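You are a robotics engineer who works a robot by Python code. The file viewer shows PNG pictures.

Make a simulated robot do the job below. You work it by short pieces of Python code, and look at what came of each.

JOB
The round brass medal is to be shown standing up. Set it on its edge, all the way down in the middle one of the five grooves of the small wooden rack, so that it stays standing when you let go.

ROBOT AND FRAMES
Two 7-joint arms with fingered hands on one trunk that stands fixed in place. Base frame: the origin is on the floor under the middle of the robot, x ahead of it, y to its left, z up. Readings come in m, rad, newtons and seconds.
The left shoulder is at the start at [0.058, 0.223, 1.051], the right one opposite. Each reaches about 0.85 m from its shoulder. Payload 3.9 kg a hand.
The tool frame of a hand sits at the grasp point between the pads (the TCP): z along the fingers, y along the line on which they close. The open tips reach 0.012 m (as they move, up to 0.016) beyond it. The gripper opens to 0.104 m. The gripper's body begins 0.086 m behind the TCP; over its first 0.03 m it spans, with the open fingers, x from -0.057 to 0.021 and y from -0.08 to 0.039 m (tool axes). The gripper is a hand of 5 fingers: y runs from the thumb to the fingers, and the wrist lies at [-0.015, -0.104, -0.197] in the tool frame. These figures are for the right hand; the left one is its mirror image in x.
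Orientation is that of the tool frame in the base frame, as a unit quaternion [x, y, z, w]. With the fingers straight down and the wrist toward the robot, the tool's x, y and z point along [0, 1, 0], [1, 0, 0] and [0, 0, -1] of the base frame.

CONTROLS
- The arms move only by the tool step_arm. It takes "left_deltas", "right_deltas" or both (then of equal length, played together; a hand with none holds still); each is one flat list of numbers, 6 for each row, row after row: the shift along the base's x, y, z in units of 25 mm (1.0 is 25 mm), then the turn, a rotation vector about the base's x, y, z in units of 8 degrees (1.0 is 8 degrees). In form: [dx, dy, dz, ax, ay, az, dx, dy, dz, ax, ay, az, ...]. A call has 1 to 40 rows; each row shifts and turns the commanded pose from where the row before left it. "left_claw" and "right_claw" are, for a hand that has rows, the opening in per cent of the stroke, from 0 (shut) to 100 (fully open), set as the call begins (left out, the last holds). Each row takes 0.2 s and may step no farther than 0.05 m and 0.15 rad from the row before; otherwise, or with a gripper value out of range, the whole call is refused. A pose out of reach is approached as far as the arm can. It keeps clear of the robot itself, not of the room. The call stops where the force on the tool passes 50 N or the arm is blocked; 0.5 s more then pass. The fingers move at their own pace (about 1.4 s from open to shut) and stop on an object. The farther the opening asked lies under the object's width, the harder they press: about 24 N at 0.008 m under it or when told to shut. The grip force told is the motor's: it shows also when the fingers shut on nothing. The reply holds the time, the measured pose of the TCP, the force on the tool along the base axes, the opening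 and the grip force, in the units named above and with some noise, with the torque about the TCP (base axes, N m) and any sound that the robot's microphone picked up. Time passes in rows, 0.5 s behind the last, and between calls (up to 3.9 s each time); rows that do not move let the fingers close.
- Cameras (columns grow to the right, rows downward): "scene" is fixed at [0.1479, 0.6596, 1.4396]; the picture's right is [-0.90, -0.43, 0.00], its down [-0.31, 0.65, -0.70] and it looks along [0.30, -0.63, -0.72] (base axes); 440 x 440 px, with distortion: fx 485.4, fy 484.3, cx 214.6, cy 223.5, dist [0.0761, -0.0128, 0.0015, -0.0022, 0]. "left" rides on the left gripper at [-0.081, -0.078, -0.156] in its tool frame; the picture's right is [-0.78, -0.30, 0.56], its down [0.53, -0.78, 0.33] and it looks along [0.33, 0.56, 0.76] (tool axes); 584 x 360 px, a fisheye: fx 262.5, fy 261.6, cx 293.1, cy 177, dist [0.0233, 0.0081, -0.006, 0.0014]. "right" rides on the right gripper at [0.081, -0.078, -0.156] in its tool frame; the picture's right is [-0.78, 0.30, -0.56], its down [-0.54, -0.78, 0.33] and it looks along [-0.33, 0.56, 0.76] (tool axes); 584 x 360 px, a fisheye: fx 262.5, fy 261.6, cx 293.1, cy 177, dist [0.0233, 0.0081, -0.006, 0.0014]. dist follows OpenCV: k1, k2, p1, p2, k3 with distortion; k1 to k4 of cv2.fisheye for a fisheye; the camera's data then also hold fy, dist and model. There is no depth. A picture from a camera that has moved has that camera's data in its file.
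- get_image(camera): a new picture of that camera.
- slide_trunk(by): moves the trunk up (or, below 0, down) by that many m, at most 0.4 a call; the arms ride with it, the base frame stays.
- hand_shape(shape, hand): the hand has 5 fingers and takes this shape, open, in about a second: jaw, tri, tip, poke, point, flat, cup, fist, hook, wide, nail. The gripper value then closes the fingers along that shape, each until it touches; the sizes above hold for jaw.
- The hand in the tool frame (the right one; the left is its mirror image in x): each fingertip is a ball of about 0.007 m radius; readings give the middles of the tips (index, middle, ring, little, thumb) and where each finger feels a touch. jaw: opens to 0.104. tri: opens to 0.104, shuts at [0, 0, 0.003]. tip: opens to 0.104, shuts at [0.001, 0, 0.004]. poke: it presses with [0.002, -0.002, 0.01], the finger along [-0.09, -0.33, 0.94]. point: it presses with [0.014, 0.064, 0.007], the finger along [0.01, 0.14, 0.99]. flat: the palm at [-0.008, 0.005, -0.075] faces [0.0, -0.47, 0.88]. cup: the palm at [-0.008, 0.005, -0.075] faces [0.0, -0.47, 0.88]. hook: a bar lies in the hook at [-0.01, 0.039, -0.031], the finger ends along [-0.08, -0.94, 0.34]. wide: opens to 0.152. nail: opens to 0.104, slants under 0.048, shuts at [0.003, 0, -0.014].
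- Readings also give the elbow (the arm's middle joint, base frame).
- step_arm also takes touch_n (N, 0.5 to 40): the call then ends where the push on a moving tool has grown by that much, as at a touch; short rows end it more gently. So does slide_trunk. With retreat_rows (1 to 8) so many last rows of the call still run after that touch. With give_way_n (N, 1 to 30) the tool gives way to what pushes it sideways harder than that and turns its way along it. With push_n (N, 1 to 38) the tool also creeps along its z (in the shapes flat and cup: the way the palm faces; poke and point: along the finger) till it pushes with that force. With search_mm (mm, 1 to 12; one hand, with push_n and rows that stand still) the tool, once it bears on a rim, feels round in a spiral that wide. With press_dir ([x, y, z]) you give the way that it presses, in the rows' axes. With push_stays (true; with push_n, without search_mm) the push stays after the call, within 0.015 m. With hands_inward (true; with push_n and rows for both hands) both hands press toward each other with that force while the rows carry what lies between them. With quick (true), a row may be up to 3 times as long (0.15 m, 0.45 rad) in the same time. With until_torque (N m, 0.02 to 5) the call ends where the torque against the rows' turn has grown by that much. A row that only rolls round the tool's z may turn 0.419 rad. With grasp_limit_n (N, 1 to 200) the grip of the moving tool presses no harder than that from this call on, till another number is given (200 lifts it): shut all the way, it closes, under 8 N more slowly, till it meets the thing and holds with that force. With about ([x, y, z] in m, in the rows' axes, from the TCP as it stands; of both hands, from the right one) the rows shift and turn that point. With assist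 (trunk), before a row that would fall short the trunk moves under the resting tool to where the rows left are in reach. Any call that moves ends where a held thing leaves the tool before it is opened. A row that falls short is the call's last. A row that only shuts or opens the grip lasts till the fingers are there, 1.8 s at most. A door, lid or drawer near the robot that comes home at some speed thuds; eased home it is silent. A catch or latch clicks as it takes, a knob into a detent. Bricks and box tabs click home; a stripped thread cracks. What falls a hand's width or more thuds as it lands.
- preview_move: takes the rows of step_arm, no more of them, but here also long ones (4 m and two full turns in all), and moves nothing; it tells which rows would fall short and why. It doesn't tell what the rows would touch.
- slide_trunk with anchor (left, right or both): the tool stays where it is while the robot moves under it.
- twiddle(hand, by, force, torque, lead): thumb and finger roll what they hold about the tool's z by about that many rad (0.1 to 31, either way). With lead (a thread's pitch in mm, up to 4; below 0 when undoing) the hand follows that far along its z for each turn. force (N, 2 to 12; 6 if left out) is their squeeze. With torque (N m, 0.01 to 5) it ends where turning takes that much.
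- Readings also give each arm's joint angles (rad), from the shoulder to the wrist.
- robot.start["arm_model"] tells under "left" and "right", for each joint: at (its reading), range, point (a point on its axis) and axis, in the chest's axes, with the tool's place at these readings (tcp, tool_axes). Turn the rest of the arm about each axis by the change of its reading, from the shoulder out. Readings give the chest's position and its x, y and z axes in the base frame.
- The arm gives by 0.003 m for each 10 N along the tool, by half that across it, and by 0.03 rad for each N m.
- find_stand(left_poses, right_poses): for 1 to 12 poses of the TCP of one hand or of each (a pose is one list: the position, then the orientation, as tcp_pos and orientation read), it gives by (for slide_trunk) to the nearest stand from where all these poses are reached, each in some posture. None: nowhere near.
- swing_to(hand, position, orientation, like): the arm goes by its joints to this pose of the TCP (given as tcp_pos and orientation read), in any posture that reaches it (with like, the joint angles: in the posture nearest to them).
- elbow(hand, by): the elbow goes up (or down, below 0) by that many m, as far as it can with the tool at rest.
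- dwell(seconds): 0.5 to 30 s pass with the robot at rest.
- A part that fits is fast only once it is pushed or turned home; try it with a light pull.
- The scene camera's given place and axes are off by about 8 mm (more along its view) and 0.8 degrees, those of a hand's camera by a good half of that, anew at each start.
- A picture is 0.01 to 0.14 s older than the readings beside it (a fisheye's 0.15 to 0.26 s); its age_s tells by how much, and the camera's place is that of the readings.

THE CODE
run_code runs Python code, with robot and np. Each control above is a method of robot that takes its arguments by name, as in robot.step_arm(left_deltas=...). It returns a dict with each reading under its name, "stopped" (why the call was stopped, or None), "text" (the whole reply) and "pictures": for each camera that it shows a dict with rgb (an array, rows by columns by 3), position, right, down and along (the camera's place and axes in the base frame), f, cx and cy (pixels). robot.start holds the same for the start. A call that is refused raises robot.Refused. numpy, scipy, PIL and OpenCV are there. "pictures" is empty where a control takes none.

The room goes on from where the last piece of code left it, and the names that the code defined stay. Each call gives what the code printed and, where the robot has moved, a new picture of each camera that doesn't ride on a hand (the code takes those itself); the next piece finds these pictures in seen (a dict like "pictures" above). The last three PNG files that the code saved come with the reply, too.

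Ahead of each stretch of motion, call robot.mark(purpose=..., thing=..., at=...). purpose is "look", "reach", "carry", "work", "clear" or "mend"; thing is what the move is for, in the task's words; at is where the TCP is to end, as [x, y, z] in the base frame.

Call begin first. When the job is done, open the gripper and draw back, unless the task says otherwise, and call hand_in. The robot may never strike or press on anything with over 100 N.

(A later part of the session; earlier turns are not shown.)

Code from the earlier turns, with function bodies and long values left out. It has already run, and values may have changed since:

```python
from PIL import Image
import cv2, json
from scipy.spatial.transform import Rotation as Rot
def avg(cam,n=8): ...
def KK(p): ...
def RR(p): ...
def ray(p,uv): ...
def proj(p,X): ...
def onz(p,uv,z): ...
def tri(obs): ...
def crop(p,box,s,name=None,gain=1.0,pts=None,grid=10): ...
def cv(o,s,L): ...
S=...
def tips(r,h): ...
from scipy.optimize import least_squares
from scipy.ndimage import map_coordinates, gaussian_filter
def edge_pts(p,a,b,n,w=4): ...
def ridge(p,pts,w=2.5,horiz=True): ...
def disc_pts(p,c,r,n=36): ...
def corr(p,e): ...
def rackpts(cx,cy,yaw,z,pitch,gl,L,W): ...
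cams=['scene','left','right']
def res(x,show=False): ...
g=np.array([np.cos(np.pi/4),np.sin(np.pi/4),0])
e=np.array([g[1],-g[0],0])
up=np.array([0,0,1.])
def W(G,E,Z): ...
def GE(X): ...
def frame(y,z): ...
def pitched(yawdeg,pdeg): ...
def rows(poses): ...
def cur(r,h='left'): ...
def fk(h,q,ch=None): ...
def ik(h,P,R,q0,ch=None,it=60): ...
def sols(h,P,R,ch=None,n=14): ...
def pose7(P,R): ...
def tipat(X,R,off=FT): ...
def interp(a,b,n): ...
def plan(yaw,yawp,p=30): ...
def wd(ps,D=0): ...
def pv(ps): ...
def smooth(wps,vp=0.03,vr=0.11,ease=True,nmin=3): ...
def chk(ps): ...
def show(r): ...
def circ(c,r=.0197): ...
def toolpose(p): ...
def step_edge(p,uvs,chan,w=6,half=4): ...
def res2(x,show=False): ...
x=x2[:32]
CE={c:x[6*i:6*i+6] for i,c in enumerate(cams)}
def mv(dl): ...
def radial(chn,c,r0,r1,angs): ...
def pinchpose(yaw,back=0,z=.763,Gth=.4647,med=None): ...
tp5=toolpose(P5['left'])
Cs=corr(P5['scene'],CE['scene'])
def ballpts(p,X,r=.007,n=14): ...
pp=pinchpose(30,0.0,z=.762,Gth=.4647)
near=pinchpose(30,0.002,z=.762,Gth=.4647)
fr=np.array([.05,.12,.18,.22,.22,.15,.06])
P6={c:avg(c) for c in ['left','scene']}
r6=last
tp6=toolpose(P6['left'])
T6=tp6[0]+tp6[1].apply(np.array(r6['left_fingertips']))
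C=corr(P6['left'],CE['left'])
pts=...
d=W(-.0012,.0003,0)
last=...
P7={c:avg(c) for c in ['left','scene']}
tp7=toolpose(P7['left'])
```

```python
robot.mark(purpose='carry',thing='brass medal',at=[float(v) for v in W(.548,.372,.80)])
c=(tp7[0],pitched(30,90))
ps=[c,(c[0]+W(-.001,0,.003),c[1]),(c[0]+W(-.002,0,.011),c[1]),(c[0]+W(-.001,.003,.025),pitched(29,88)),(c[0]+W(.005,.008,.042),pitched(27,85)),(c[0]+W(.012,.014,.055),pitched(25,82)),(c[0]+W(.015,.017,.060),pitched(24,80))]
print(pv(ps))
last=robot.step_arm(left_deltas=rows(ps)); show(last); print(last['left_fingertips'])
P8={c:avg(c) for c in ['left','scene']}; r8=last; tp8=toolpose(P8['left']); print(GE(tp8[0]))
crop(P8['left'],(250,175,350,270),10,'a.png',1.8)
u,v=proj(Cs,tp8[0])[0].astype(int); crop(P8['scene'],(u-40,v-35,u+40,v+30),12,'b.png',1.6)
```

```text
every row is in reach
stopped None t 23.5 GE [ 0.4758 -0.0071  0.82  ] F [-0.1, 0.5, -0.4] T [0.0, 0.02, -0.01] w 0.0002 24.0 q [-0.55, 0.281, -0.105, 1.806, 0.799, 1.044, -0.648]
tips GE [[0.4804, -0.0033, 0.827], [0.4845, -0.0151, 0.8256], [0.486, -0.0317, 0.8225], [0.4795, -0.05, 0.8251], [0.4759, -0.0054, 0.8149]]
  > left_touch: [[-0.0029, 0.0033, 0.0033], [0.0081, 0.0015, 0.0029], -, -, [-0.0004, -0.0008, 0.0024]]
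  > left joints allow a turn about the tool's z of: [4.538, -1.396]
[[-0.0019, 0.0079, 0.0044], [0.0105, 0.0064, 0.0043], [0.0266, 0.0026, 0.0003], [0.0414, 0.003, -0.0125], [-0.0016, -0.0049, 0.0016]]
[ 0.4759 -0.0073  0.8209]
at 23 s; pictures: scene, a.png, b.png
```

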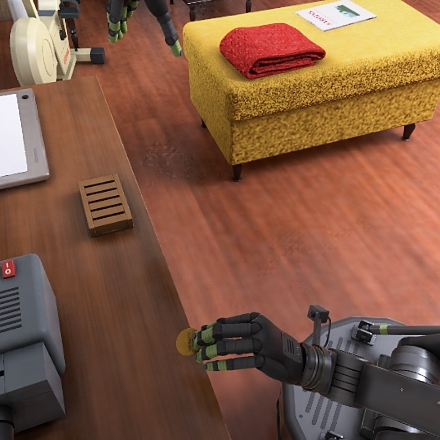

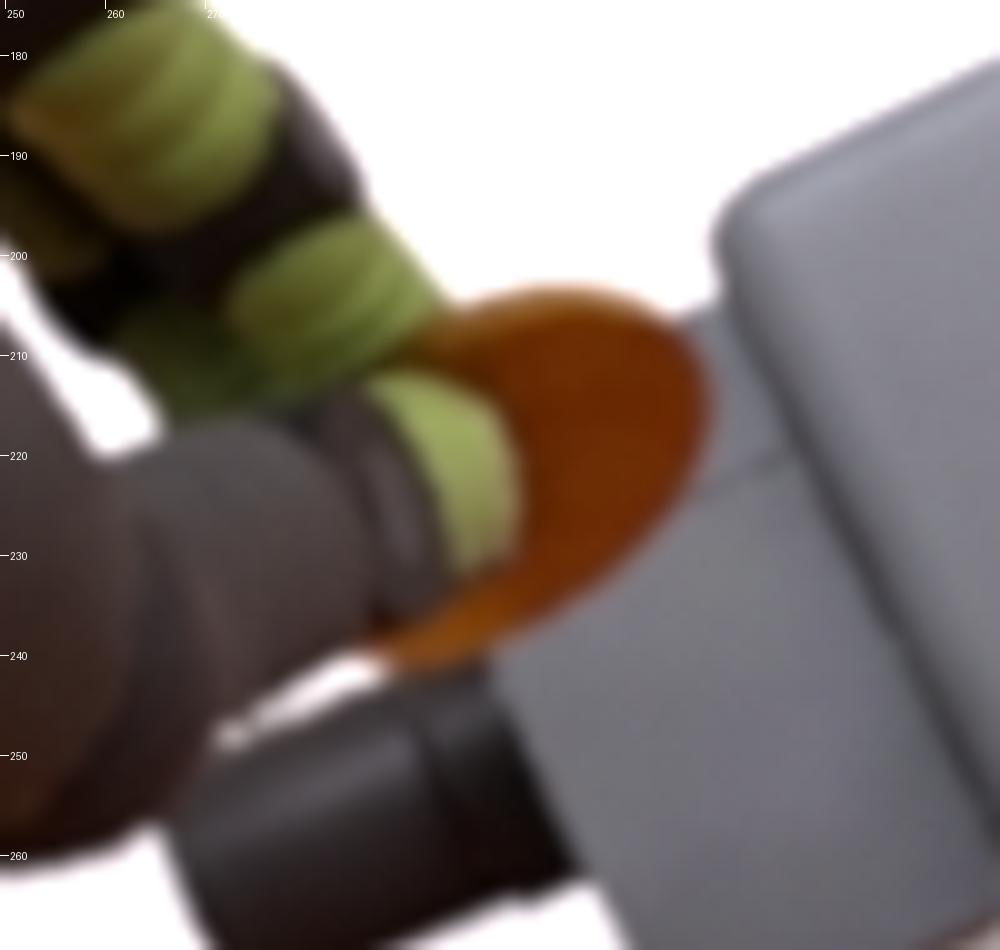

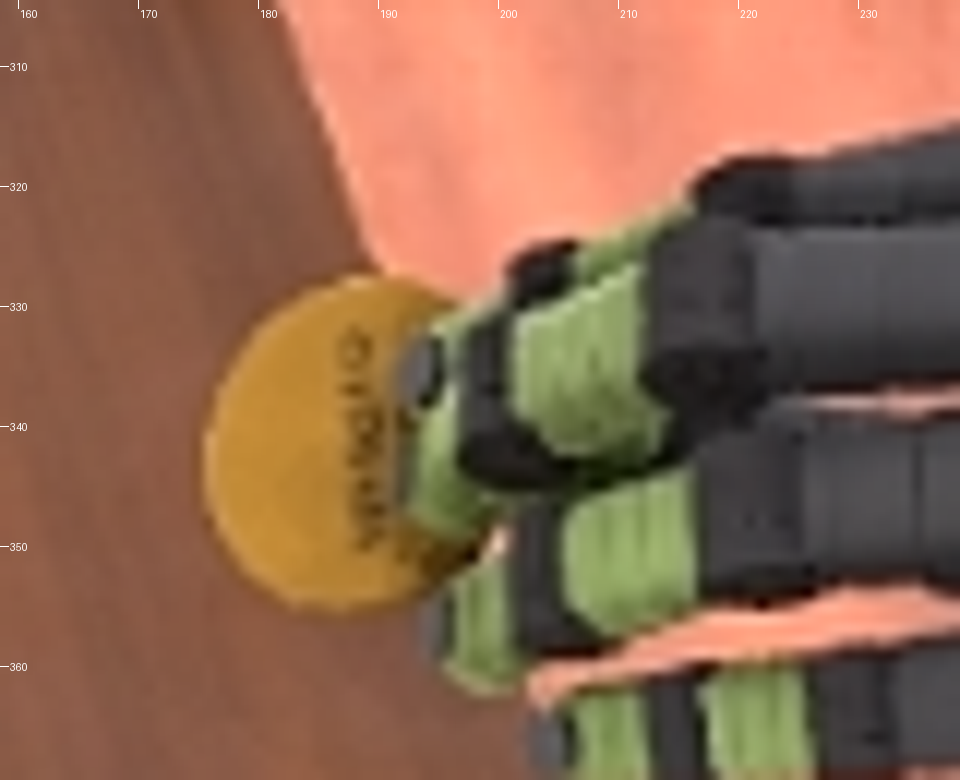

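```python
RM=0.0198; TH=0.003
def disc_sil(p,c,n,N=180):
    n=n/np.linalg.norm(n); a=np.cross(n,[.3,.2,.9]);a/=np.linalg.norm(a);b=np.cross(n,a);t=np.linspace(0,2*np.pi,N,endpoint=False)
    ring=RM*(np.cos(t)[:,None]*a+np.sin(t)[:,None]*b)
    uv=proj(p,np.r_[c+ring+n*TH/2,c+ring-n*TH/2]).astype(np.float32)
    return cv2.convexHull(uv)[:,0].astype(float)
def sdist(H,pts):
    A=H;B=np.roll(H,-1,0);t=B-A;t/=np.linalg.norm(t,axis=1)[:,None]+1e-12;nn=np.c_[t[:,1],-t[:,0]]
    if ((H.mean(0)-A)*nn).sum(1).mean()>0: nn=-nn
    return ((pts[:,None]-A[None])*nn[None]).sum(2).max(1)
def snap(p,pts,w=2.0):
    pts=np.array(pts); out=[]; rgb=p['rgb']
    for i in range(len(pts)):
        t=pts[min(i+1,len(pts)-1)]-pts[max(i-1,0)];t/=np.linalg.norm(t);nn=np.array([-t[1],t[0]]);o=np.arange(-w,w+.01,.05)
        pr=np.array([np.mean([map_coordinates(rgb[...,k],((pts[i]+t*j)[None]+o[:,None]*nn).T[::-1],order=3) for j in (-.7,0,.7)],0) for k in range(3)])
        gr=np.linalg.norm(np.gradient(pr,axis=1),axis=0); wgt=np.maximum(gr-0.6*gr.max(),0)
        out.append(pts[i]+nn*(wgt@o)/wgt.sum())
    return np.array(out)
def fitmedal(tp,obs,x0=(0.002,0,0.016,0,0),prior=None):
    def pose(x):
        return tp[0]+tp[1].apply(x[:3]),tp[1].apply(np.array([x[3],1,x[4]])/np.linalg.norm([x[3],1,x[4]]))
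    def f(x):
        c,n=pose(x); r=[]
        for i,(p,pts,sh) in enumerate(obs):
            r+=list(sdist(disc_sil(p,c,n),pts+x[5+2*i:7+2*i])/0.3)+list(x[5+2*i:7+2*i]/sh)
        if prior is not None: r+=list(prior(x))
        return np.array(r)
    s=least_squares(f,np.r_[x0,np.zeros(2*len(obs))],x_scale=np.r_[[.001]*3,.05,.05,np.ones(2*len(obs))],diff_step=None,jac=lambda x:np.array([(f(x+d)-f(x-d))/(2*d.sum()) for d in np.diag(np.r_[[5e-5]*3,2e-3,2e-3,np.ones(2*len(obs))*.05])]).T)
    sd=np.sqrt(np.diag(np.linalg.inv(s.jac.T@s.jac)))
    return s.x,sd,s.cost,pose(s.x)
CL=corr(P8['left'],CE['left']); CS=corr(P8['scene'],CE['scene'])
ol=snap(P8['left'],cv((250,175),10,[(480,297),(520,288),(570,285),(620,292),(665,310),(700,350),(714,405),(700,470),(665,530),(610,580),(550,618),(500,645),(450,665),(410,668)]))
os_=snap(P8['scene'],cv((u-40,v-35),12,[(440,288),(400,274),(350,277),(300,297),(255,335),(220,390),(203,460),(215,525),(250,580),(300,607),(350,612),(400,598)]),1.5)
xm,sd,cost,(mc,mn)=fitmedal(tp8,[(CL,ol,0.8),(CS,os_,0.8)]); print(xm,sd,cost)
xl=fitmedal(tp8,[(CL,ol,0.8)]); print(xl[:3])
crop(P8['left'],(250,175,350,270),10,'a.png',1.8,pts=np.r_[ol,disc_sil(CL,mc,mn,24)-xm[5:7]])
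```

```text
[-0.0003 -0.0036  0.0152  0.2332  0.1241  0.8337 -0.4942  0.7266  0.8216] [0.0007 0.0008 0.001  0.0116 0.0119 0.7633 0.7279 0.7712 0.4113] 11.728200672020103
(array([-0.0018, -0.0065,  0.009 ,  0.2206,  0.1009, -0.0006,  0.0031]), array([0.0025, 0.0031, 0.0067, 0.0316, 0.0189, 0.8   , 0.7999]), np.float64(1.0625854359416522))
at 23 s; pictures: a.png
```

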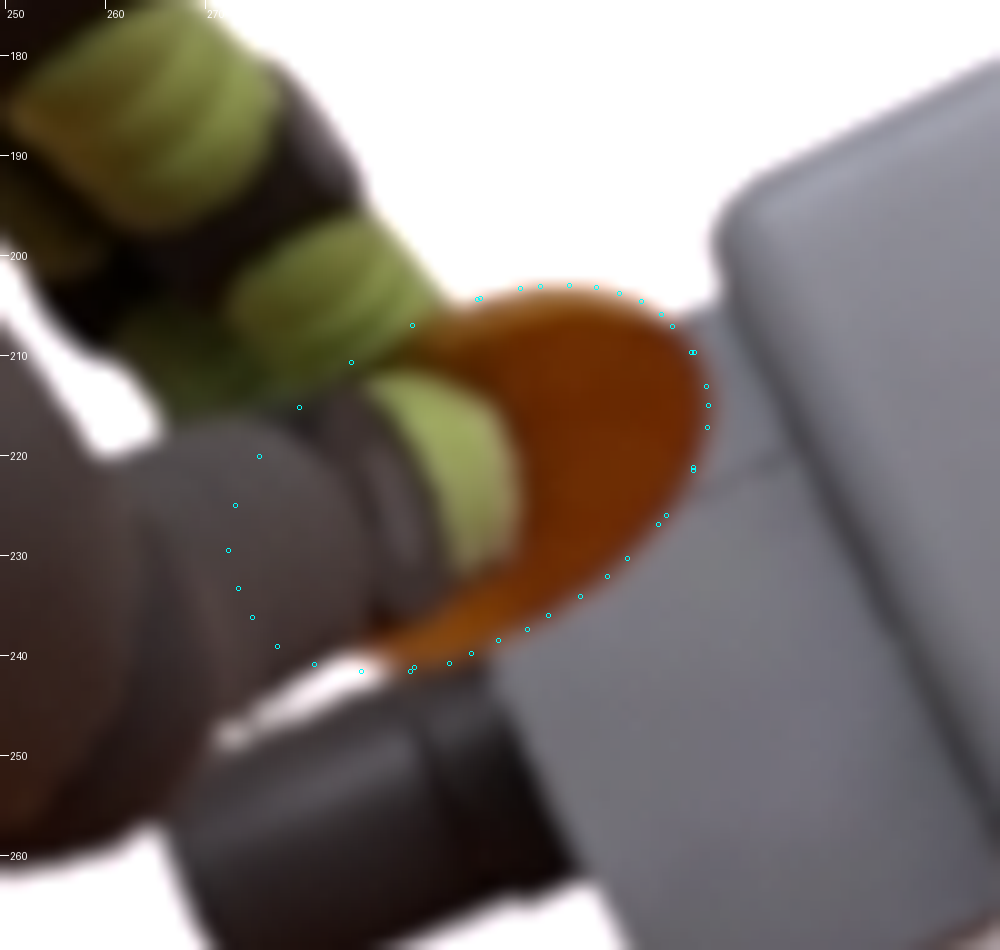

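```python
RACK=W(.5483,.3721,.7838)
def standpose(c_t,n_t,Cw,spin=0,ew=e):
    n_t=np.array(n_t,float);n_t/=np.linalg.norm(n_t)
    Ft=frame_n(n_t,np.array([0,0,1.])); Fw=frame_n(ew,-up)
    R=Rot.from_rotvec(ew*np.radians(spin))*Fw*Ft.inv()
    return (Cw-R.apply(c_t),R)
def frame_n(n,d):
    d=d-n*(n@d);d/=np.linalg.norm(d); return Rot.from_matrix(np.c_[np.cross(n,d),n,d])
ct=np.array([0,-0.0025,0.0155]); nt=np.array([.225,1,.12])
hv=standpose(ct,nt,RACK+up*(RM+.012))
c=(tp8[0],pitched(24,80))
ps=smooth([c,(W(.50,.12,.875),pitched(-8,52)),(W(.542,.325,.865),pitched(-52,12)),hv],vp=.032,vr=.11)
print(chk(ps),pv(ps+[(hv[0]-.033*up,hv[1])]),wd(ps,.107).min())
HP=np.array([[0,0,.035],[0,-.06,-.05],[.058,-.08,-.086],[-.021,-.08,-.086],[-.10,-.1,-.156],[.015,-.16,-.197],[.05,.01,-.01]])
for P,R in ps:
    X=GE(P+R.apply(HP)); cl=np.hypot(np.maximum(.4732-X[:,0],0),np.maximum(X[:,2]-.7606,0)); print(GE(P).round(3),cl.round(3))
```

```text
(np.float64(0.026634393860480186), 0.12056217967786675, 20) every row is in reach 0.4130322494538562
[ 0.476 -0.007  0.821] [0.054 0.054 0.069 0.097 0.193 0.199 0.072]
[ 0.477 -0.001  0.825] [0.057 0.055 0.066 0.097 0.194 0.198 0.076]
[0.479 0.012 0.834] [0.064 0.057 0.063 0.097 0.196 0.194 0.086]
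[0.483 0.03  0.845] [0.073 0.064 0.064 0.099 0.199 0.186 0.098]
[0.486 0.048 0.855] [0.081 0.072 0.069 0.103 0.202 0.177 0.109]
[0.49  0.067 0.864] [0.087 0.081 0.078 0.108 0.206 0.17  0.117]
[0.493 0.086 0.87 ] [0.092 0.089 0.088 0.114 0.209 0.164 0.124]
[0.497 0.106 0.874] [0.093 0.096 0.098 0.118 0.21  0.16  0.128]
[0.501 0.125 0.875] [0.092 0.101 0.107 0.121 0.21  0.158 0.128]
[0.505 0.145 0.875] [0.09  0.106 0.115 0.125 0.21  0.158 0.128]
[0.51  0.166 0.875] [0.088 0.111 0.124 0.129 0.21  0.164 0.128]
[0.514 0.187 0.874] [0.086 0.117 0.133 0.135 0.211 0.176 0.127]
[0.519 0.208 0.873] [0.083 0.122 0.141 0.142 0.213 0.192 0.126]
[0.524 0.229 0.872] [0.081 0.127 0.149 0.15  0.217 0.21  0.125]
[0.528 0.251 0.871] [0.079 0.132 0.156 0.157 0.222 0.226 0.123]
[0.533 0.273 0.87 ] [0.076 0.136 0.162 0.163 0.227 0.24  0.121]
[0.537 0.296 0.868] [0.074 0.139 0.167 0.168 0.232 0.252 0.119]
[0.541 0.32  0.866] [0.071 0.141 0.171 0.171 0.236 0.262 0.117]
[0.545 0.344 0.856] [0.061 0.134 0.167 0.166 0.231 0.263 0.107]
[0.547 0.364 0.839] [0.044 0.12  0.154 0.153 0.218 0.253 0.091]
[0.548 0.373 0.831] [0.036 0.114 0.149 0.146 0.212 0.249 0.083]
at 23 s; pictures: scene
```

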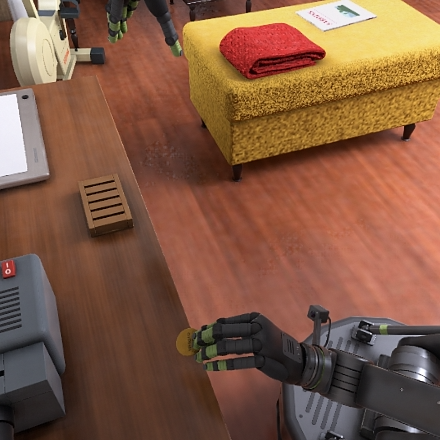

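```python
PR8=avg('right',12)
robot.mark(purpose='carry',thing='brass medal',at=[float(v) for v in hv[0]-.032*up])
last=robot.step_arm(left_deltas=rows(ps)); show(last); print(last['left_fingertips'])
P9={c:avg(c,12) for c in cams}; r9=last; tp9=toolpose(P9['left']); print(GE(tp9[0]),GE(hv[0]),(tp9[1]*hv[1].inv()).as_rotvec())
crop(P9['left'],(230,160,410,330),6,'a.png',1.8,grid=20)
crop(P9['scene'],(65,140,165,250),9,'b.png',1.5)
crop(P9['right'],(100,130,280,290),6,'c.png',1.8,grid=20)
```

```text
stopped None t 28.7 GE [0.5498 0.3734 0.8304] F [0.7, 0.3, -0.5] T [-0.04, 0.0, 0.01] w 0.0 23.8 q [0.974, 0.199, -0.387, 0.92, 0.984, -1.227, -0.885]
tips GE [[0.5443, 0.377, 0.8279], [0.561, 0.3843, 0.8258], [0.5771, 0.3814, 0.8304], [0.5895, 0.3838, 0.8444], [0.556, 0.3686, 0.8277]]
  > left_touch: [[-0.0035, 0.0011, 0.0019], [0.0149, 0.0029, 0.0035], -, -, [0.0043, -0.0027, 0.003]]
  > left joints allow a turn about the tool's z of: [0.349, -2.443]
[[-0.0047, 0.0045, 0.0029], [0.0131, 0.0076, 0.0059], [0.0283, 0.0018, 0.0011], [0.0414, 0.003, -0.0125], [0.0049, -0.0063, 0.0021]]
[0.5488 0.3743 0.8295] [0.5478 0.3727 0.8313] [ 0.0016 -0.0061 -0.0004]
at 29 s; pictures: scene, a.png, b.png, c.png
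```

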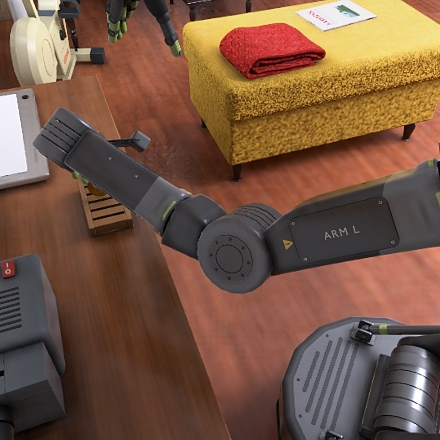

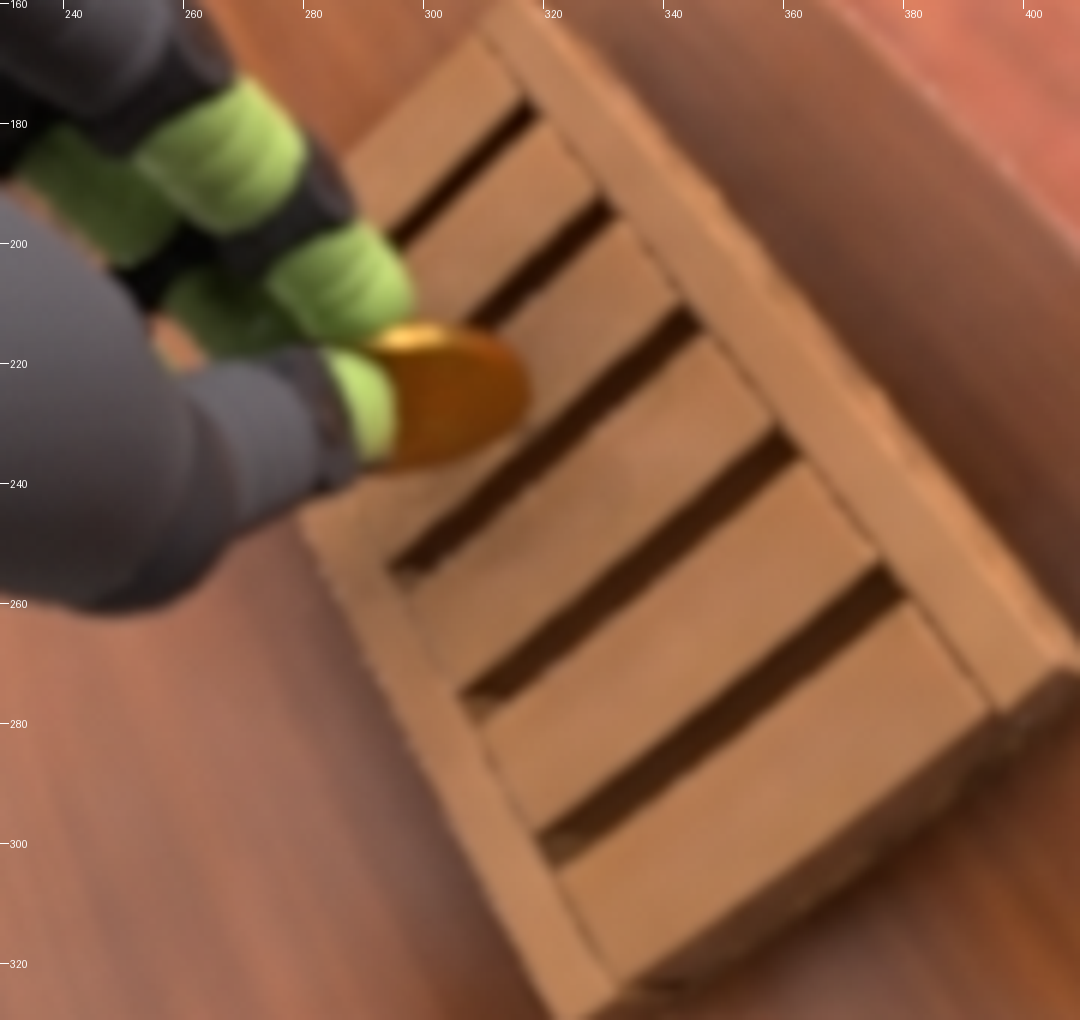

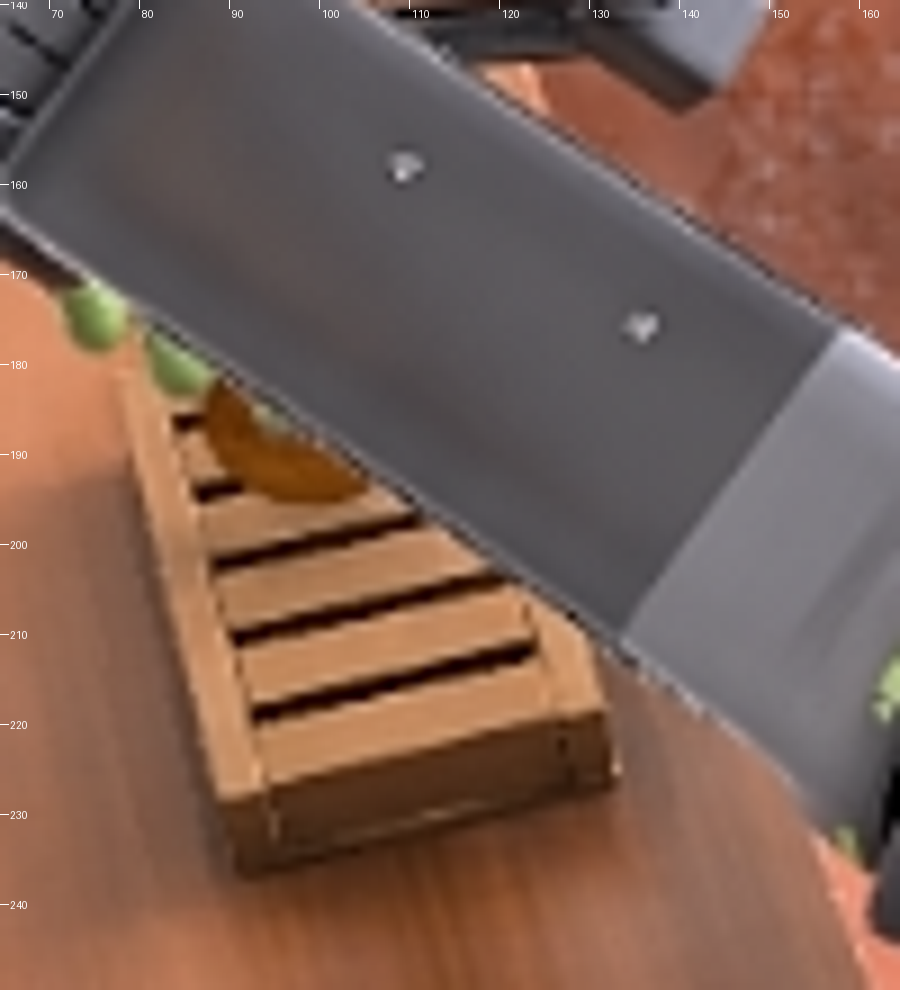

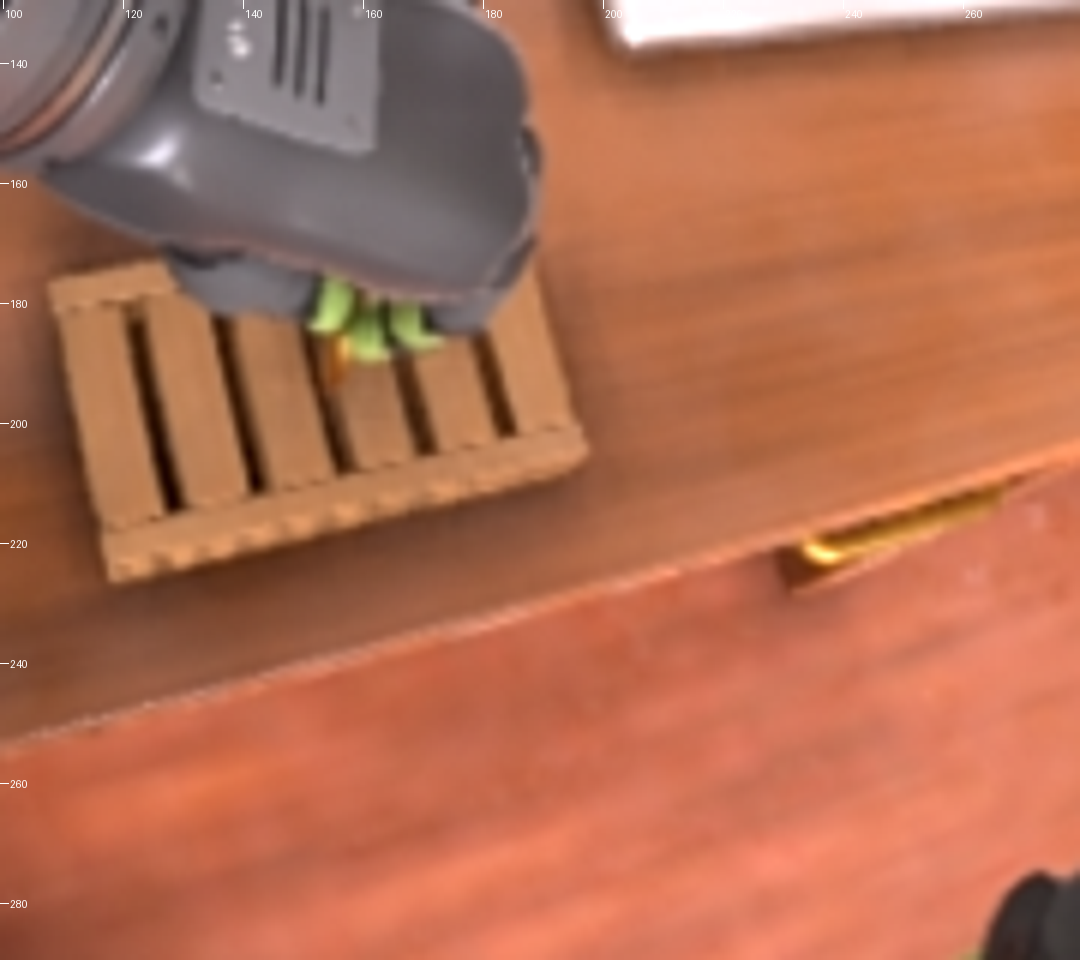

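```python
ims=[crop(P9['left'],(260,185,330,250),6,None,1.8)]
for i in range(3):
    last=robot.dwell(seconds=0.5); print(last['t'],last['left_fingertips'],last['left_finger_force'],last['left_wrist_force'])
    ims.append(crop(avg('left',4),(260,185,330,250),6,None,1.8))
im=Image.new('RGB',(840,780))
for i,a in enumerate(ims): im.paste(a,(420*(i%2),390*(i//2)))
im.save('a.png'); show(last)
```

```text
29.2 [[-0.0099, -0.0001, 0.001], [0.0135, 0.0071, 0.0035], [0.0283, 0.0018, 0.0011], [0.0414, 0.003, -0.0125], [0.0015, -0.0016, 0.0013]] 24.1 [-0.2, 0.4, 0.0]
29.7 [[-0.0066, 0.0066, 0.0032], [0.0129, 0.0051, 0.0046], [0.0264, 0.004, -0.0008], [0.0424, 0.0055, -0.0119], [0.0001, 0.003, -0.0009]] 24.0 [-0.3, 0.6, -0.5]
30.2 [[-0.0072, 0.0061, 0.0042], [0.0129, 0.0051, 0.0046], [0.0264, 0.004, -0.0008], [0.0424, 0.0055, -0.0119], [0.0001, 0.003, -0.0009]] 24.0 [-0.4, 0.3, -0.9]
stopped None t 30.2 GE [0.5501 0.3734 0.8308] F [-0.4, 0.3, -0.9] T [0.0, -0.02, 0.0] w 0.0 24.0 q [0.974, 0.199, -0.387, 0.918, 0.984, -1.227, -0.885]
tips GE [[0.5417, 0.3783, 0.8271], [0.5615, 0.3817, 0.8272], [0.5749, 0.383, 0.8329], [0.5901, 0.3866, 0.8446], [0.5495, 0.3762, 0.832]]
  > left_touch: [-, [0.0104, 0.0049, 0.0042], -, -, -]
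at 30 s; pictures: scene, a.png
```

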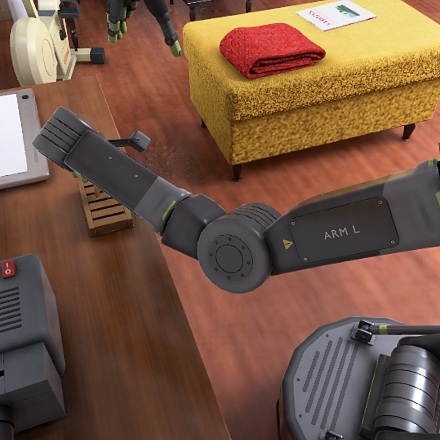

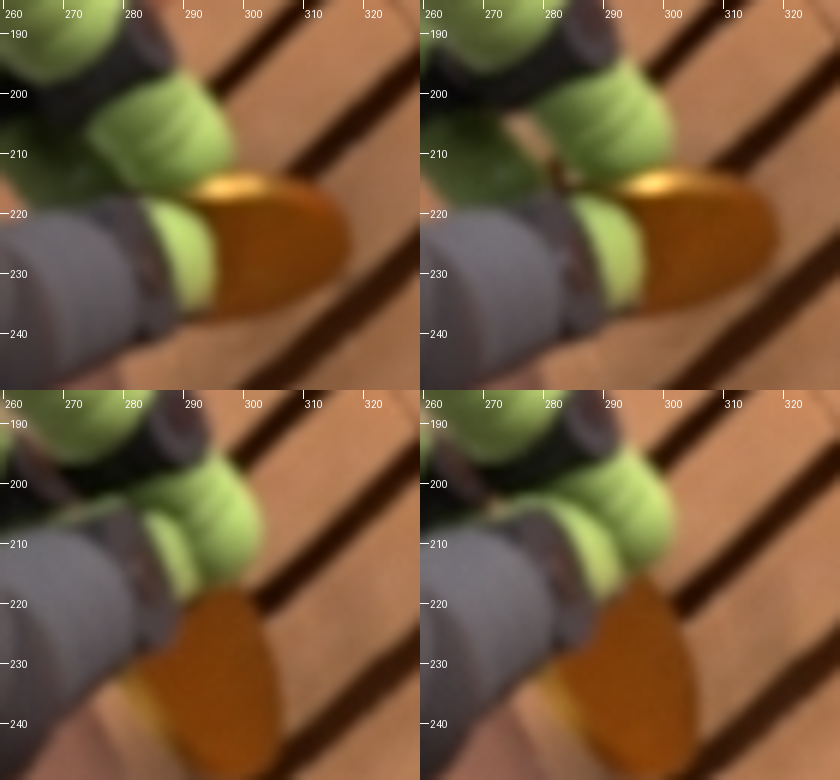

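```python
PA={c:avg(c,10) for c in cams}; rA=last; tpA=toolpose(PA['left']); print(robot.get_image(camera='left').keys())
crop(PA['left'],(230,170,370,300),7,'a.png',1.8,grid=20)
crop(PA['scene'],(65,160,145,245),11,'b.png',1.5)
crop(PA['right'],(100,150,205,235),10,'c.png',1.8,grid=20)
```

```text
dict_keys(['stopped', 'text', 'taken', 'pictures'])
at 30 s; pictures: a.png, b.png, c.png
```

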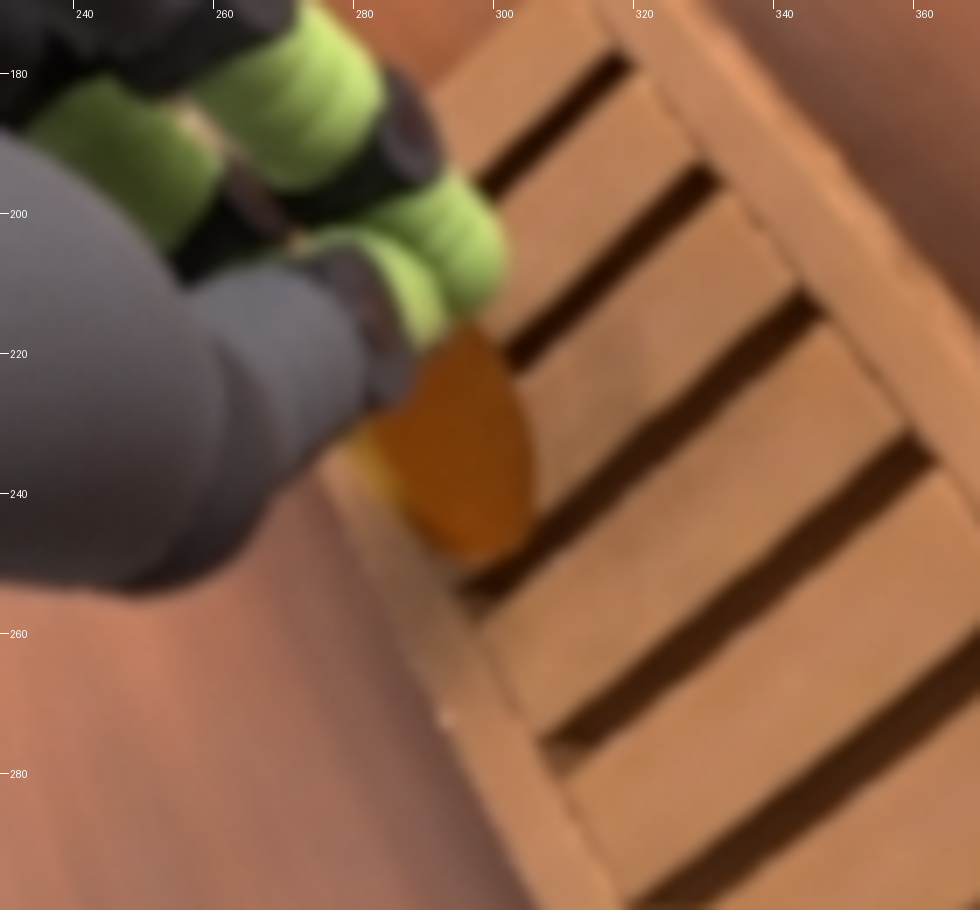

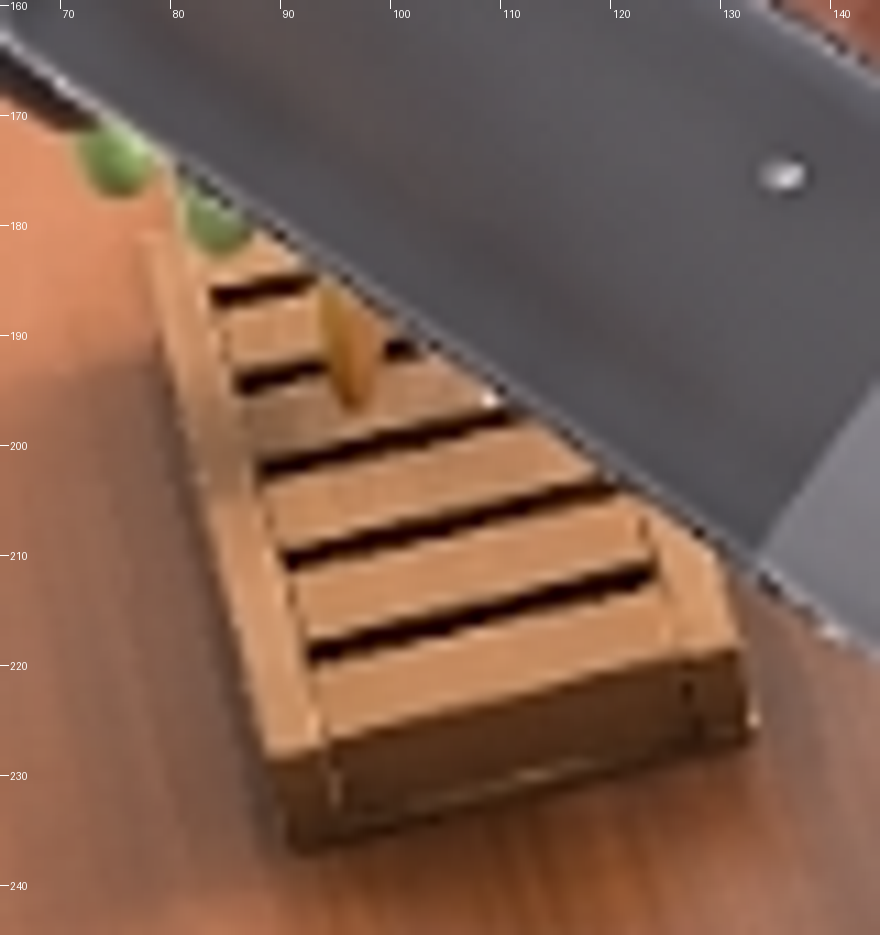

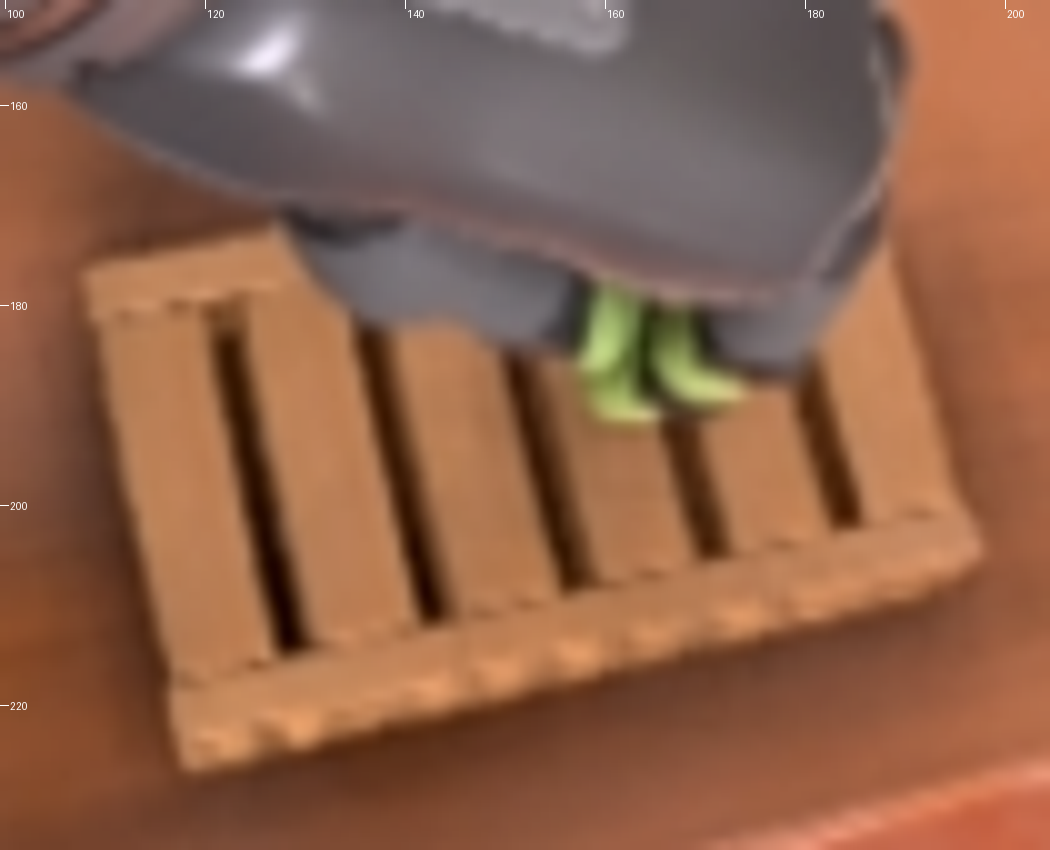

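```python
rk=x[18:26].copy(); GW=0.006
def groove_pts(rk,gw,i,side,t):
    cx,cy,yaw,z,pitch,gl,L,Wd=rk; gg=np.array([np.cos(yaw),np.sin(yaw),0]); ee=np.array([gg[1],-gg[0],0])
    return np.array([cx,cy,z])+ee*((2-i)*pitch+side*gw/2)+np.outer(t,gg)
def groove_edges(p,C,spec,w=2.5):
    lum=p['rgb'].sum(2); out=[]
    for i,(t0,t1) in spec.items():
        ts=np.linspace(t0,t1,6)
        mid=proj(C,groove_pts(rk,GW,i,0,ts)); a=proj(C,groove_pts(rk,GW,i,1,ts)); b=proj(C,groove_pts(rk,GW,i,-1,ts))
        tt=mid[-1]-mid[0];tt/=np.linalg.norm(tt);nn=np.array([-tt[1],tt[0]])
        if (a[0]-b[0])@nn<0: nn=-nn
        for k in range(len(ts)):
            hw=abs((a[k]-b[k])@nn)/2; o=np.arange(-hw-w-2,hw+w+2,.05)
            pr=np.mean([map_coordinates(lum,((mid[k]+tt*j)[None]+o[:,None]*nn).T[::-1],order=3) for j in (-1,0,1)],0); gr=np.gradient(pr)
            for side,sg in ((1,1),(-1,-1)):
                wg=np.maximum(sg*gr-0.6*(sg*gr).max(),0); out.append((i,side,mid[k]+nn*(wg@o)/wg.sum()))
    return out
CLA=corr(PA['left'],CE['left'])
GEo=groove_edges(PA['left'],CLA,{0:(-.026,-.008),1:(-.026,-.004),2:(-.026,.008),3:(-.026,.024),4:(-.026,.02)},4)
ends=[(0,-1,(535,106)),(1,-1,(611,207)),(2,-1,(695,314)),(3,-1,(791,438)),(4,-1,(895,579)),(2,1,(397,582)),(3,1,(469,709)),(4,1,(547,856))]
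ends=[(i,s,cv((230,160),6,[uv])[0]) for i,s,uv in ends]
def rackres(C,rk,gw,GEo,ends):
    cx,cy,yaw,z,pitch,gl,L,Wd=rk; gg=np.array([np.cos(yaw),np.sin(yaw),0]); ee=np.array([gg[1],-gg[0],0]); c=np.array([cx,cy,z]); r=[]
    X=onz(C,[o[2] for o in GEo],z)-c
    r+=list((X@ee-np.array([(2-i)*pitch+s*gw/2 for i,s,_ in GEo]))/0.0003)
    if ends:
        X=onz(C,[o[2] for o in ends],z)-c
        r+=list((X@gg-np.array([s*gl/2 for i,s,_ in ends]))/0.0005)
    return np.array(r)
def f(y):
    k=rk.copy();k[:4]=y[:4];k[5]=y[5]; return rackres(CLA,k,y[4],GEo,ends)
s=least_squares(f,np.r_[rk[:4],GW,rk[5]],x_scale=.001); print(s.x,s.cost,len(s.fun),GE([s.x[0],s.x[1],s.x[3]]),np.degrees(s.x[2]),rk)
rkA=rk.copy();rkA[:4]=s.x[:4];GW=s.x[4]
crop(PA['left'],(260,165,400,320),6,'b.png',1.8,grid=20,pts=[o[2] for o in GEo+ends])
crop(PA['left'],(270,205,320,260),16,'a.png',1.8)
crop(PA['scene'],(84,176,112,204),28,'c.png',1.5,grid=5)
```

```text
[0.6501 0.1279 0.7843 0.7833 0.0058 0.0598] 8.063675396325605 68 [0.5502 0.3693 0.7833] 44.93918346415328 [0.6508 0.1246 0.7854 0.7838 0.0241 0.0594 0.1396 0.0789]
at 30 s; pictures: b.png, a.png, c.png
```

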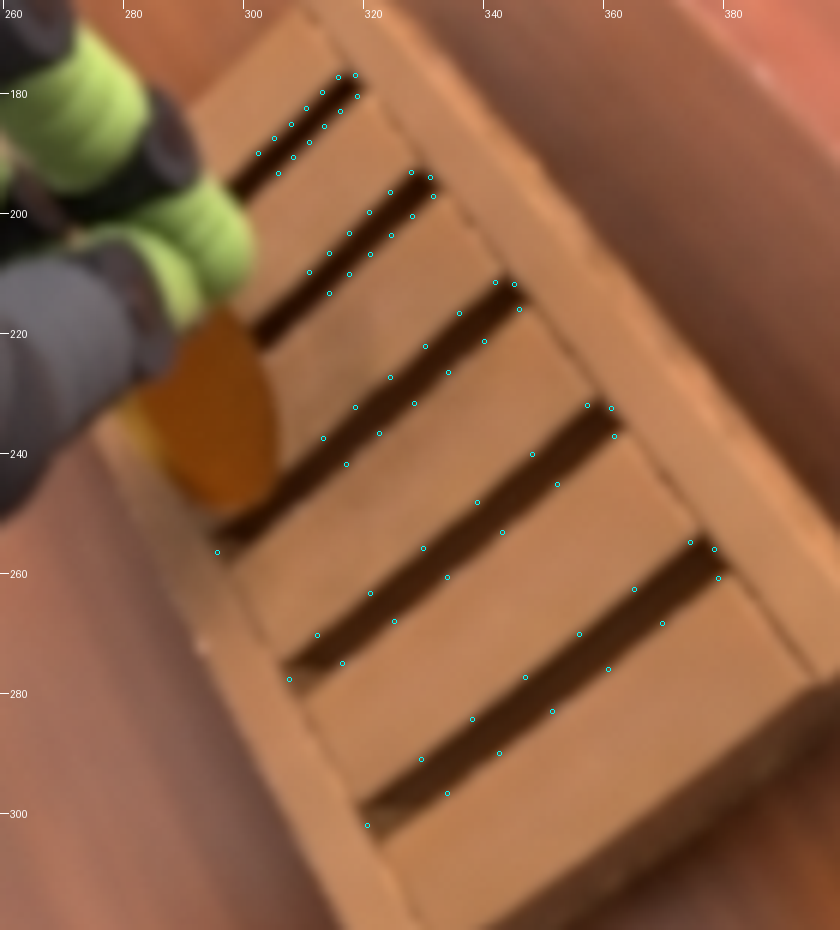

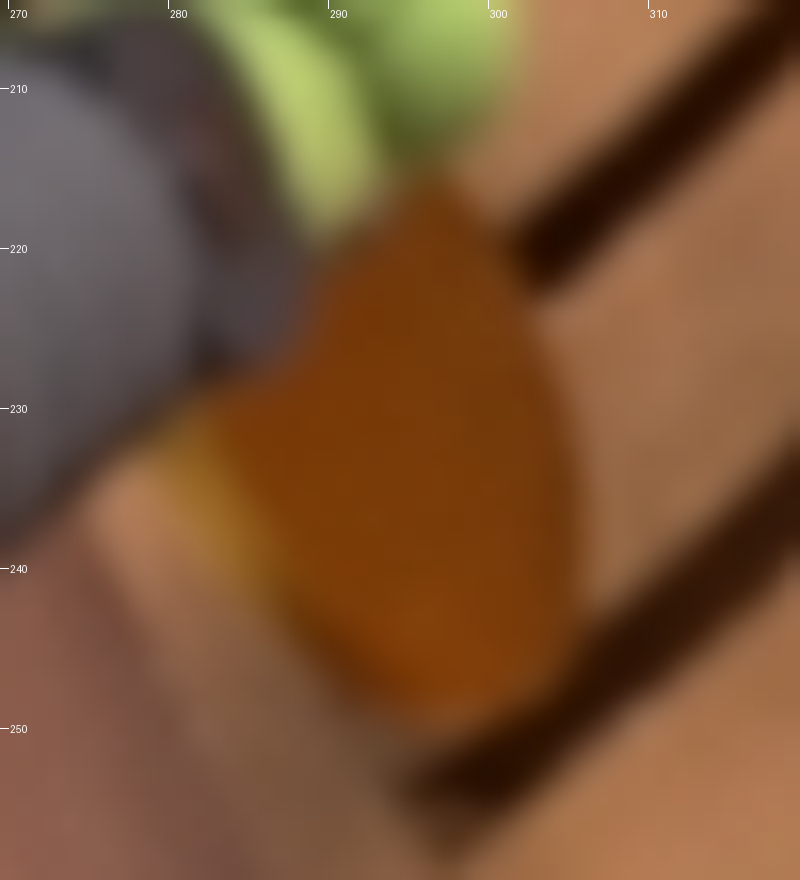

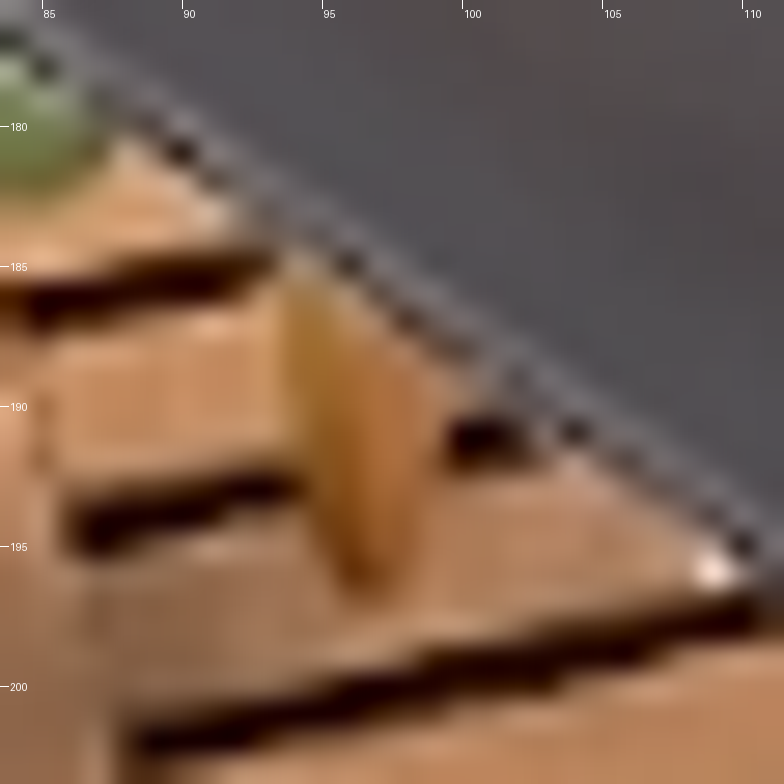

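```python
RACKA=np.array([rkA[0],rkA[1],rkA[3]])
def shifted(C,d): q=dict(C);q['position']=C['position']+d;return q
CSA=corr(PA['scene'],CE['scene'])
RPA=rackpts(*rkA); dpx=np.mean(proj(CSA,RPA[:10])-np.array(S[:10]),0); print(dpx)
CSA['cx']-=dpx[0];CSA['cy']-=dpx[1]
ol=snap(PA['left'],cv((270,205),16,[(465,200),(510,280),(555,360),(583,450),(592,540),(580,630),(540,700),(470,738),(400,728),(335,675),(270,605),(205,530),(160,465)]),1.3)
os_=cv((84,176),28,[(277,310),(283,380),(295,450),(312,530),(345,595),(375,608),(405,585),(425,520),(432,450),(425,390)])
def fitm(obs,c0,n0,prior=None):
    n0=np.array(n0,float)/np.linalg.norm(n0); a=np.cross(n0,up);a/=np.linalg.norm(a);b=np.cross(n0,a)
    def pose(x): n=n0+x[3]*a+x[4]*b; return c0+x[:3],n/np.linalg.norm(n)
    def f(x):
        c,n=pose(x); r=[]
        for i,(p,pts,sh) in enumerate(obs):
            r+=list(sdist(disc_sil(p,c,n),pts+x[5+2*i:7+2*i])/0.3)+list(x[5+2*i:7+2*i]/sh)
        if prior is not None: r+=list(prior(c,n))
        return np.array(r)
    st_=np.r_[[5e-5]*3,2e-3,2e-3,np.ones(2*len(obs))*.05]
    s=least_squares(f,np.zeros(5+2*len(obs)),x_scale=st_*20,jac=lambda x:np.array([(f(x+d)-f(x-d))/(2*d.sum()) for d in np.diag(st_)]).T)
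    return pose(s.x)+(np.sqrt(np.diag(np.linalg.inv(s.jac.T@s.jac))),s.cost,s.x[5:])
mc,mn,sd,cost,sh=fitm([(CLA,ol,.2),(CSA,os_,.4)],W(.556,.372,.815),g)
print(GE(mc),GE(mn),sd,cost,sh); print('tool',tpA[1].inv().apply(mc-tpA[0]),tpA[1].inv().apply(mn))
o=fitm([(CLA,ol,.2)],mc,mn); print(GE(o[0]),GE(o[1]),o[2:])
crop(PA['left'],(265,200,320,260),14,'a.png',1.8,pts=np.r_[ol,disc_sil(CLA,mc,mn,30)])
crop(PA['scene'],(84,176,112,204),28,'c.png',1.5,grid=5,pts=disc_sil(CSA,mc,mn,30))
```

```text
[-0.7625  1.3618]
[0.5577 0.3771 0.8102] [0.9583 0.2801 0.0559] [0.001  0.0003 0.0013 0.012  0.0096 0.1958 0.1993 0.2736 0.3123] 9.900619423261018 [-0.0033 -0.014   0.0485  0.1439]
tool [ 0.0085 -0.0015  0.0199] [ 0.9976  0.0664 -0.0171]
[0.5493 0.3657 0.8288] [0.9628 0.2489 0.1053] (array([0.0104, 0.0016, 0.0138, 0.025 , 0.0343, 0.2   , 0.2   ]), np.float64(5.986583762306458), array([ 0.0003, -0.    ]))
at 30 s; pictures: a.png, c.png
```

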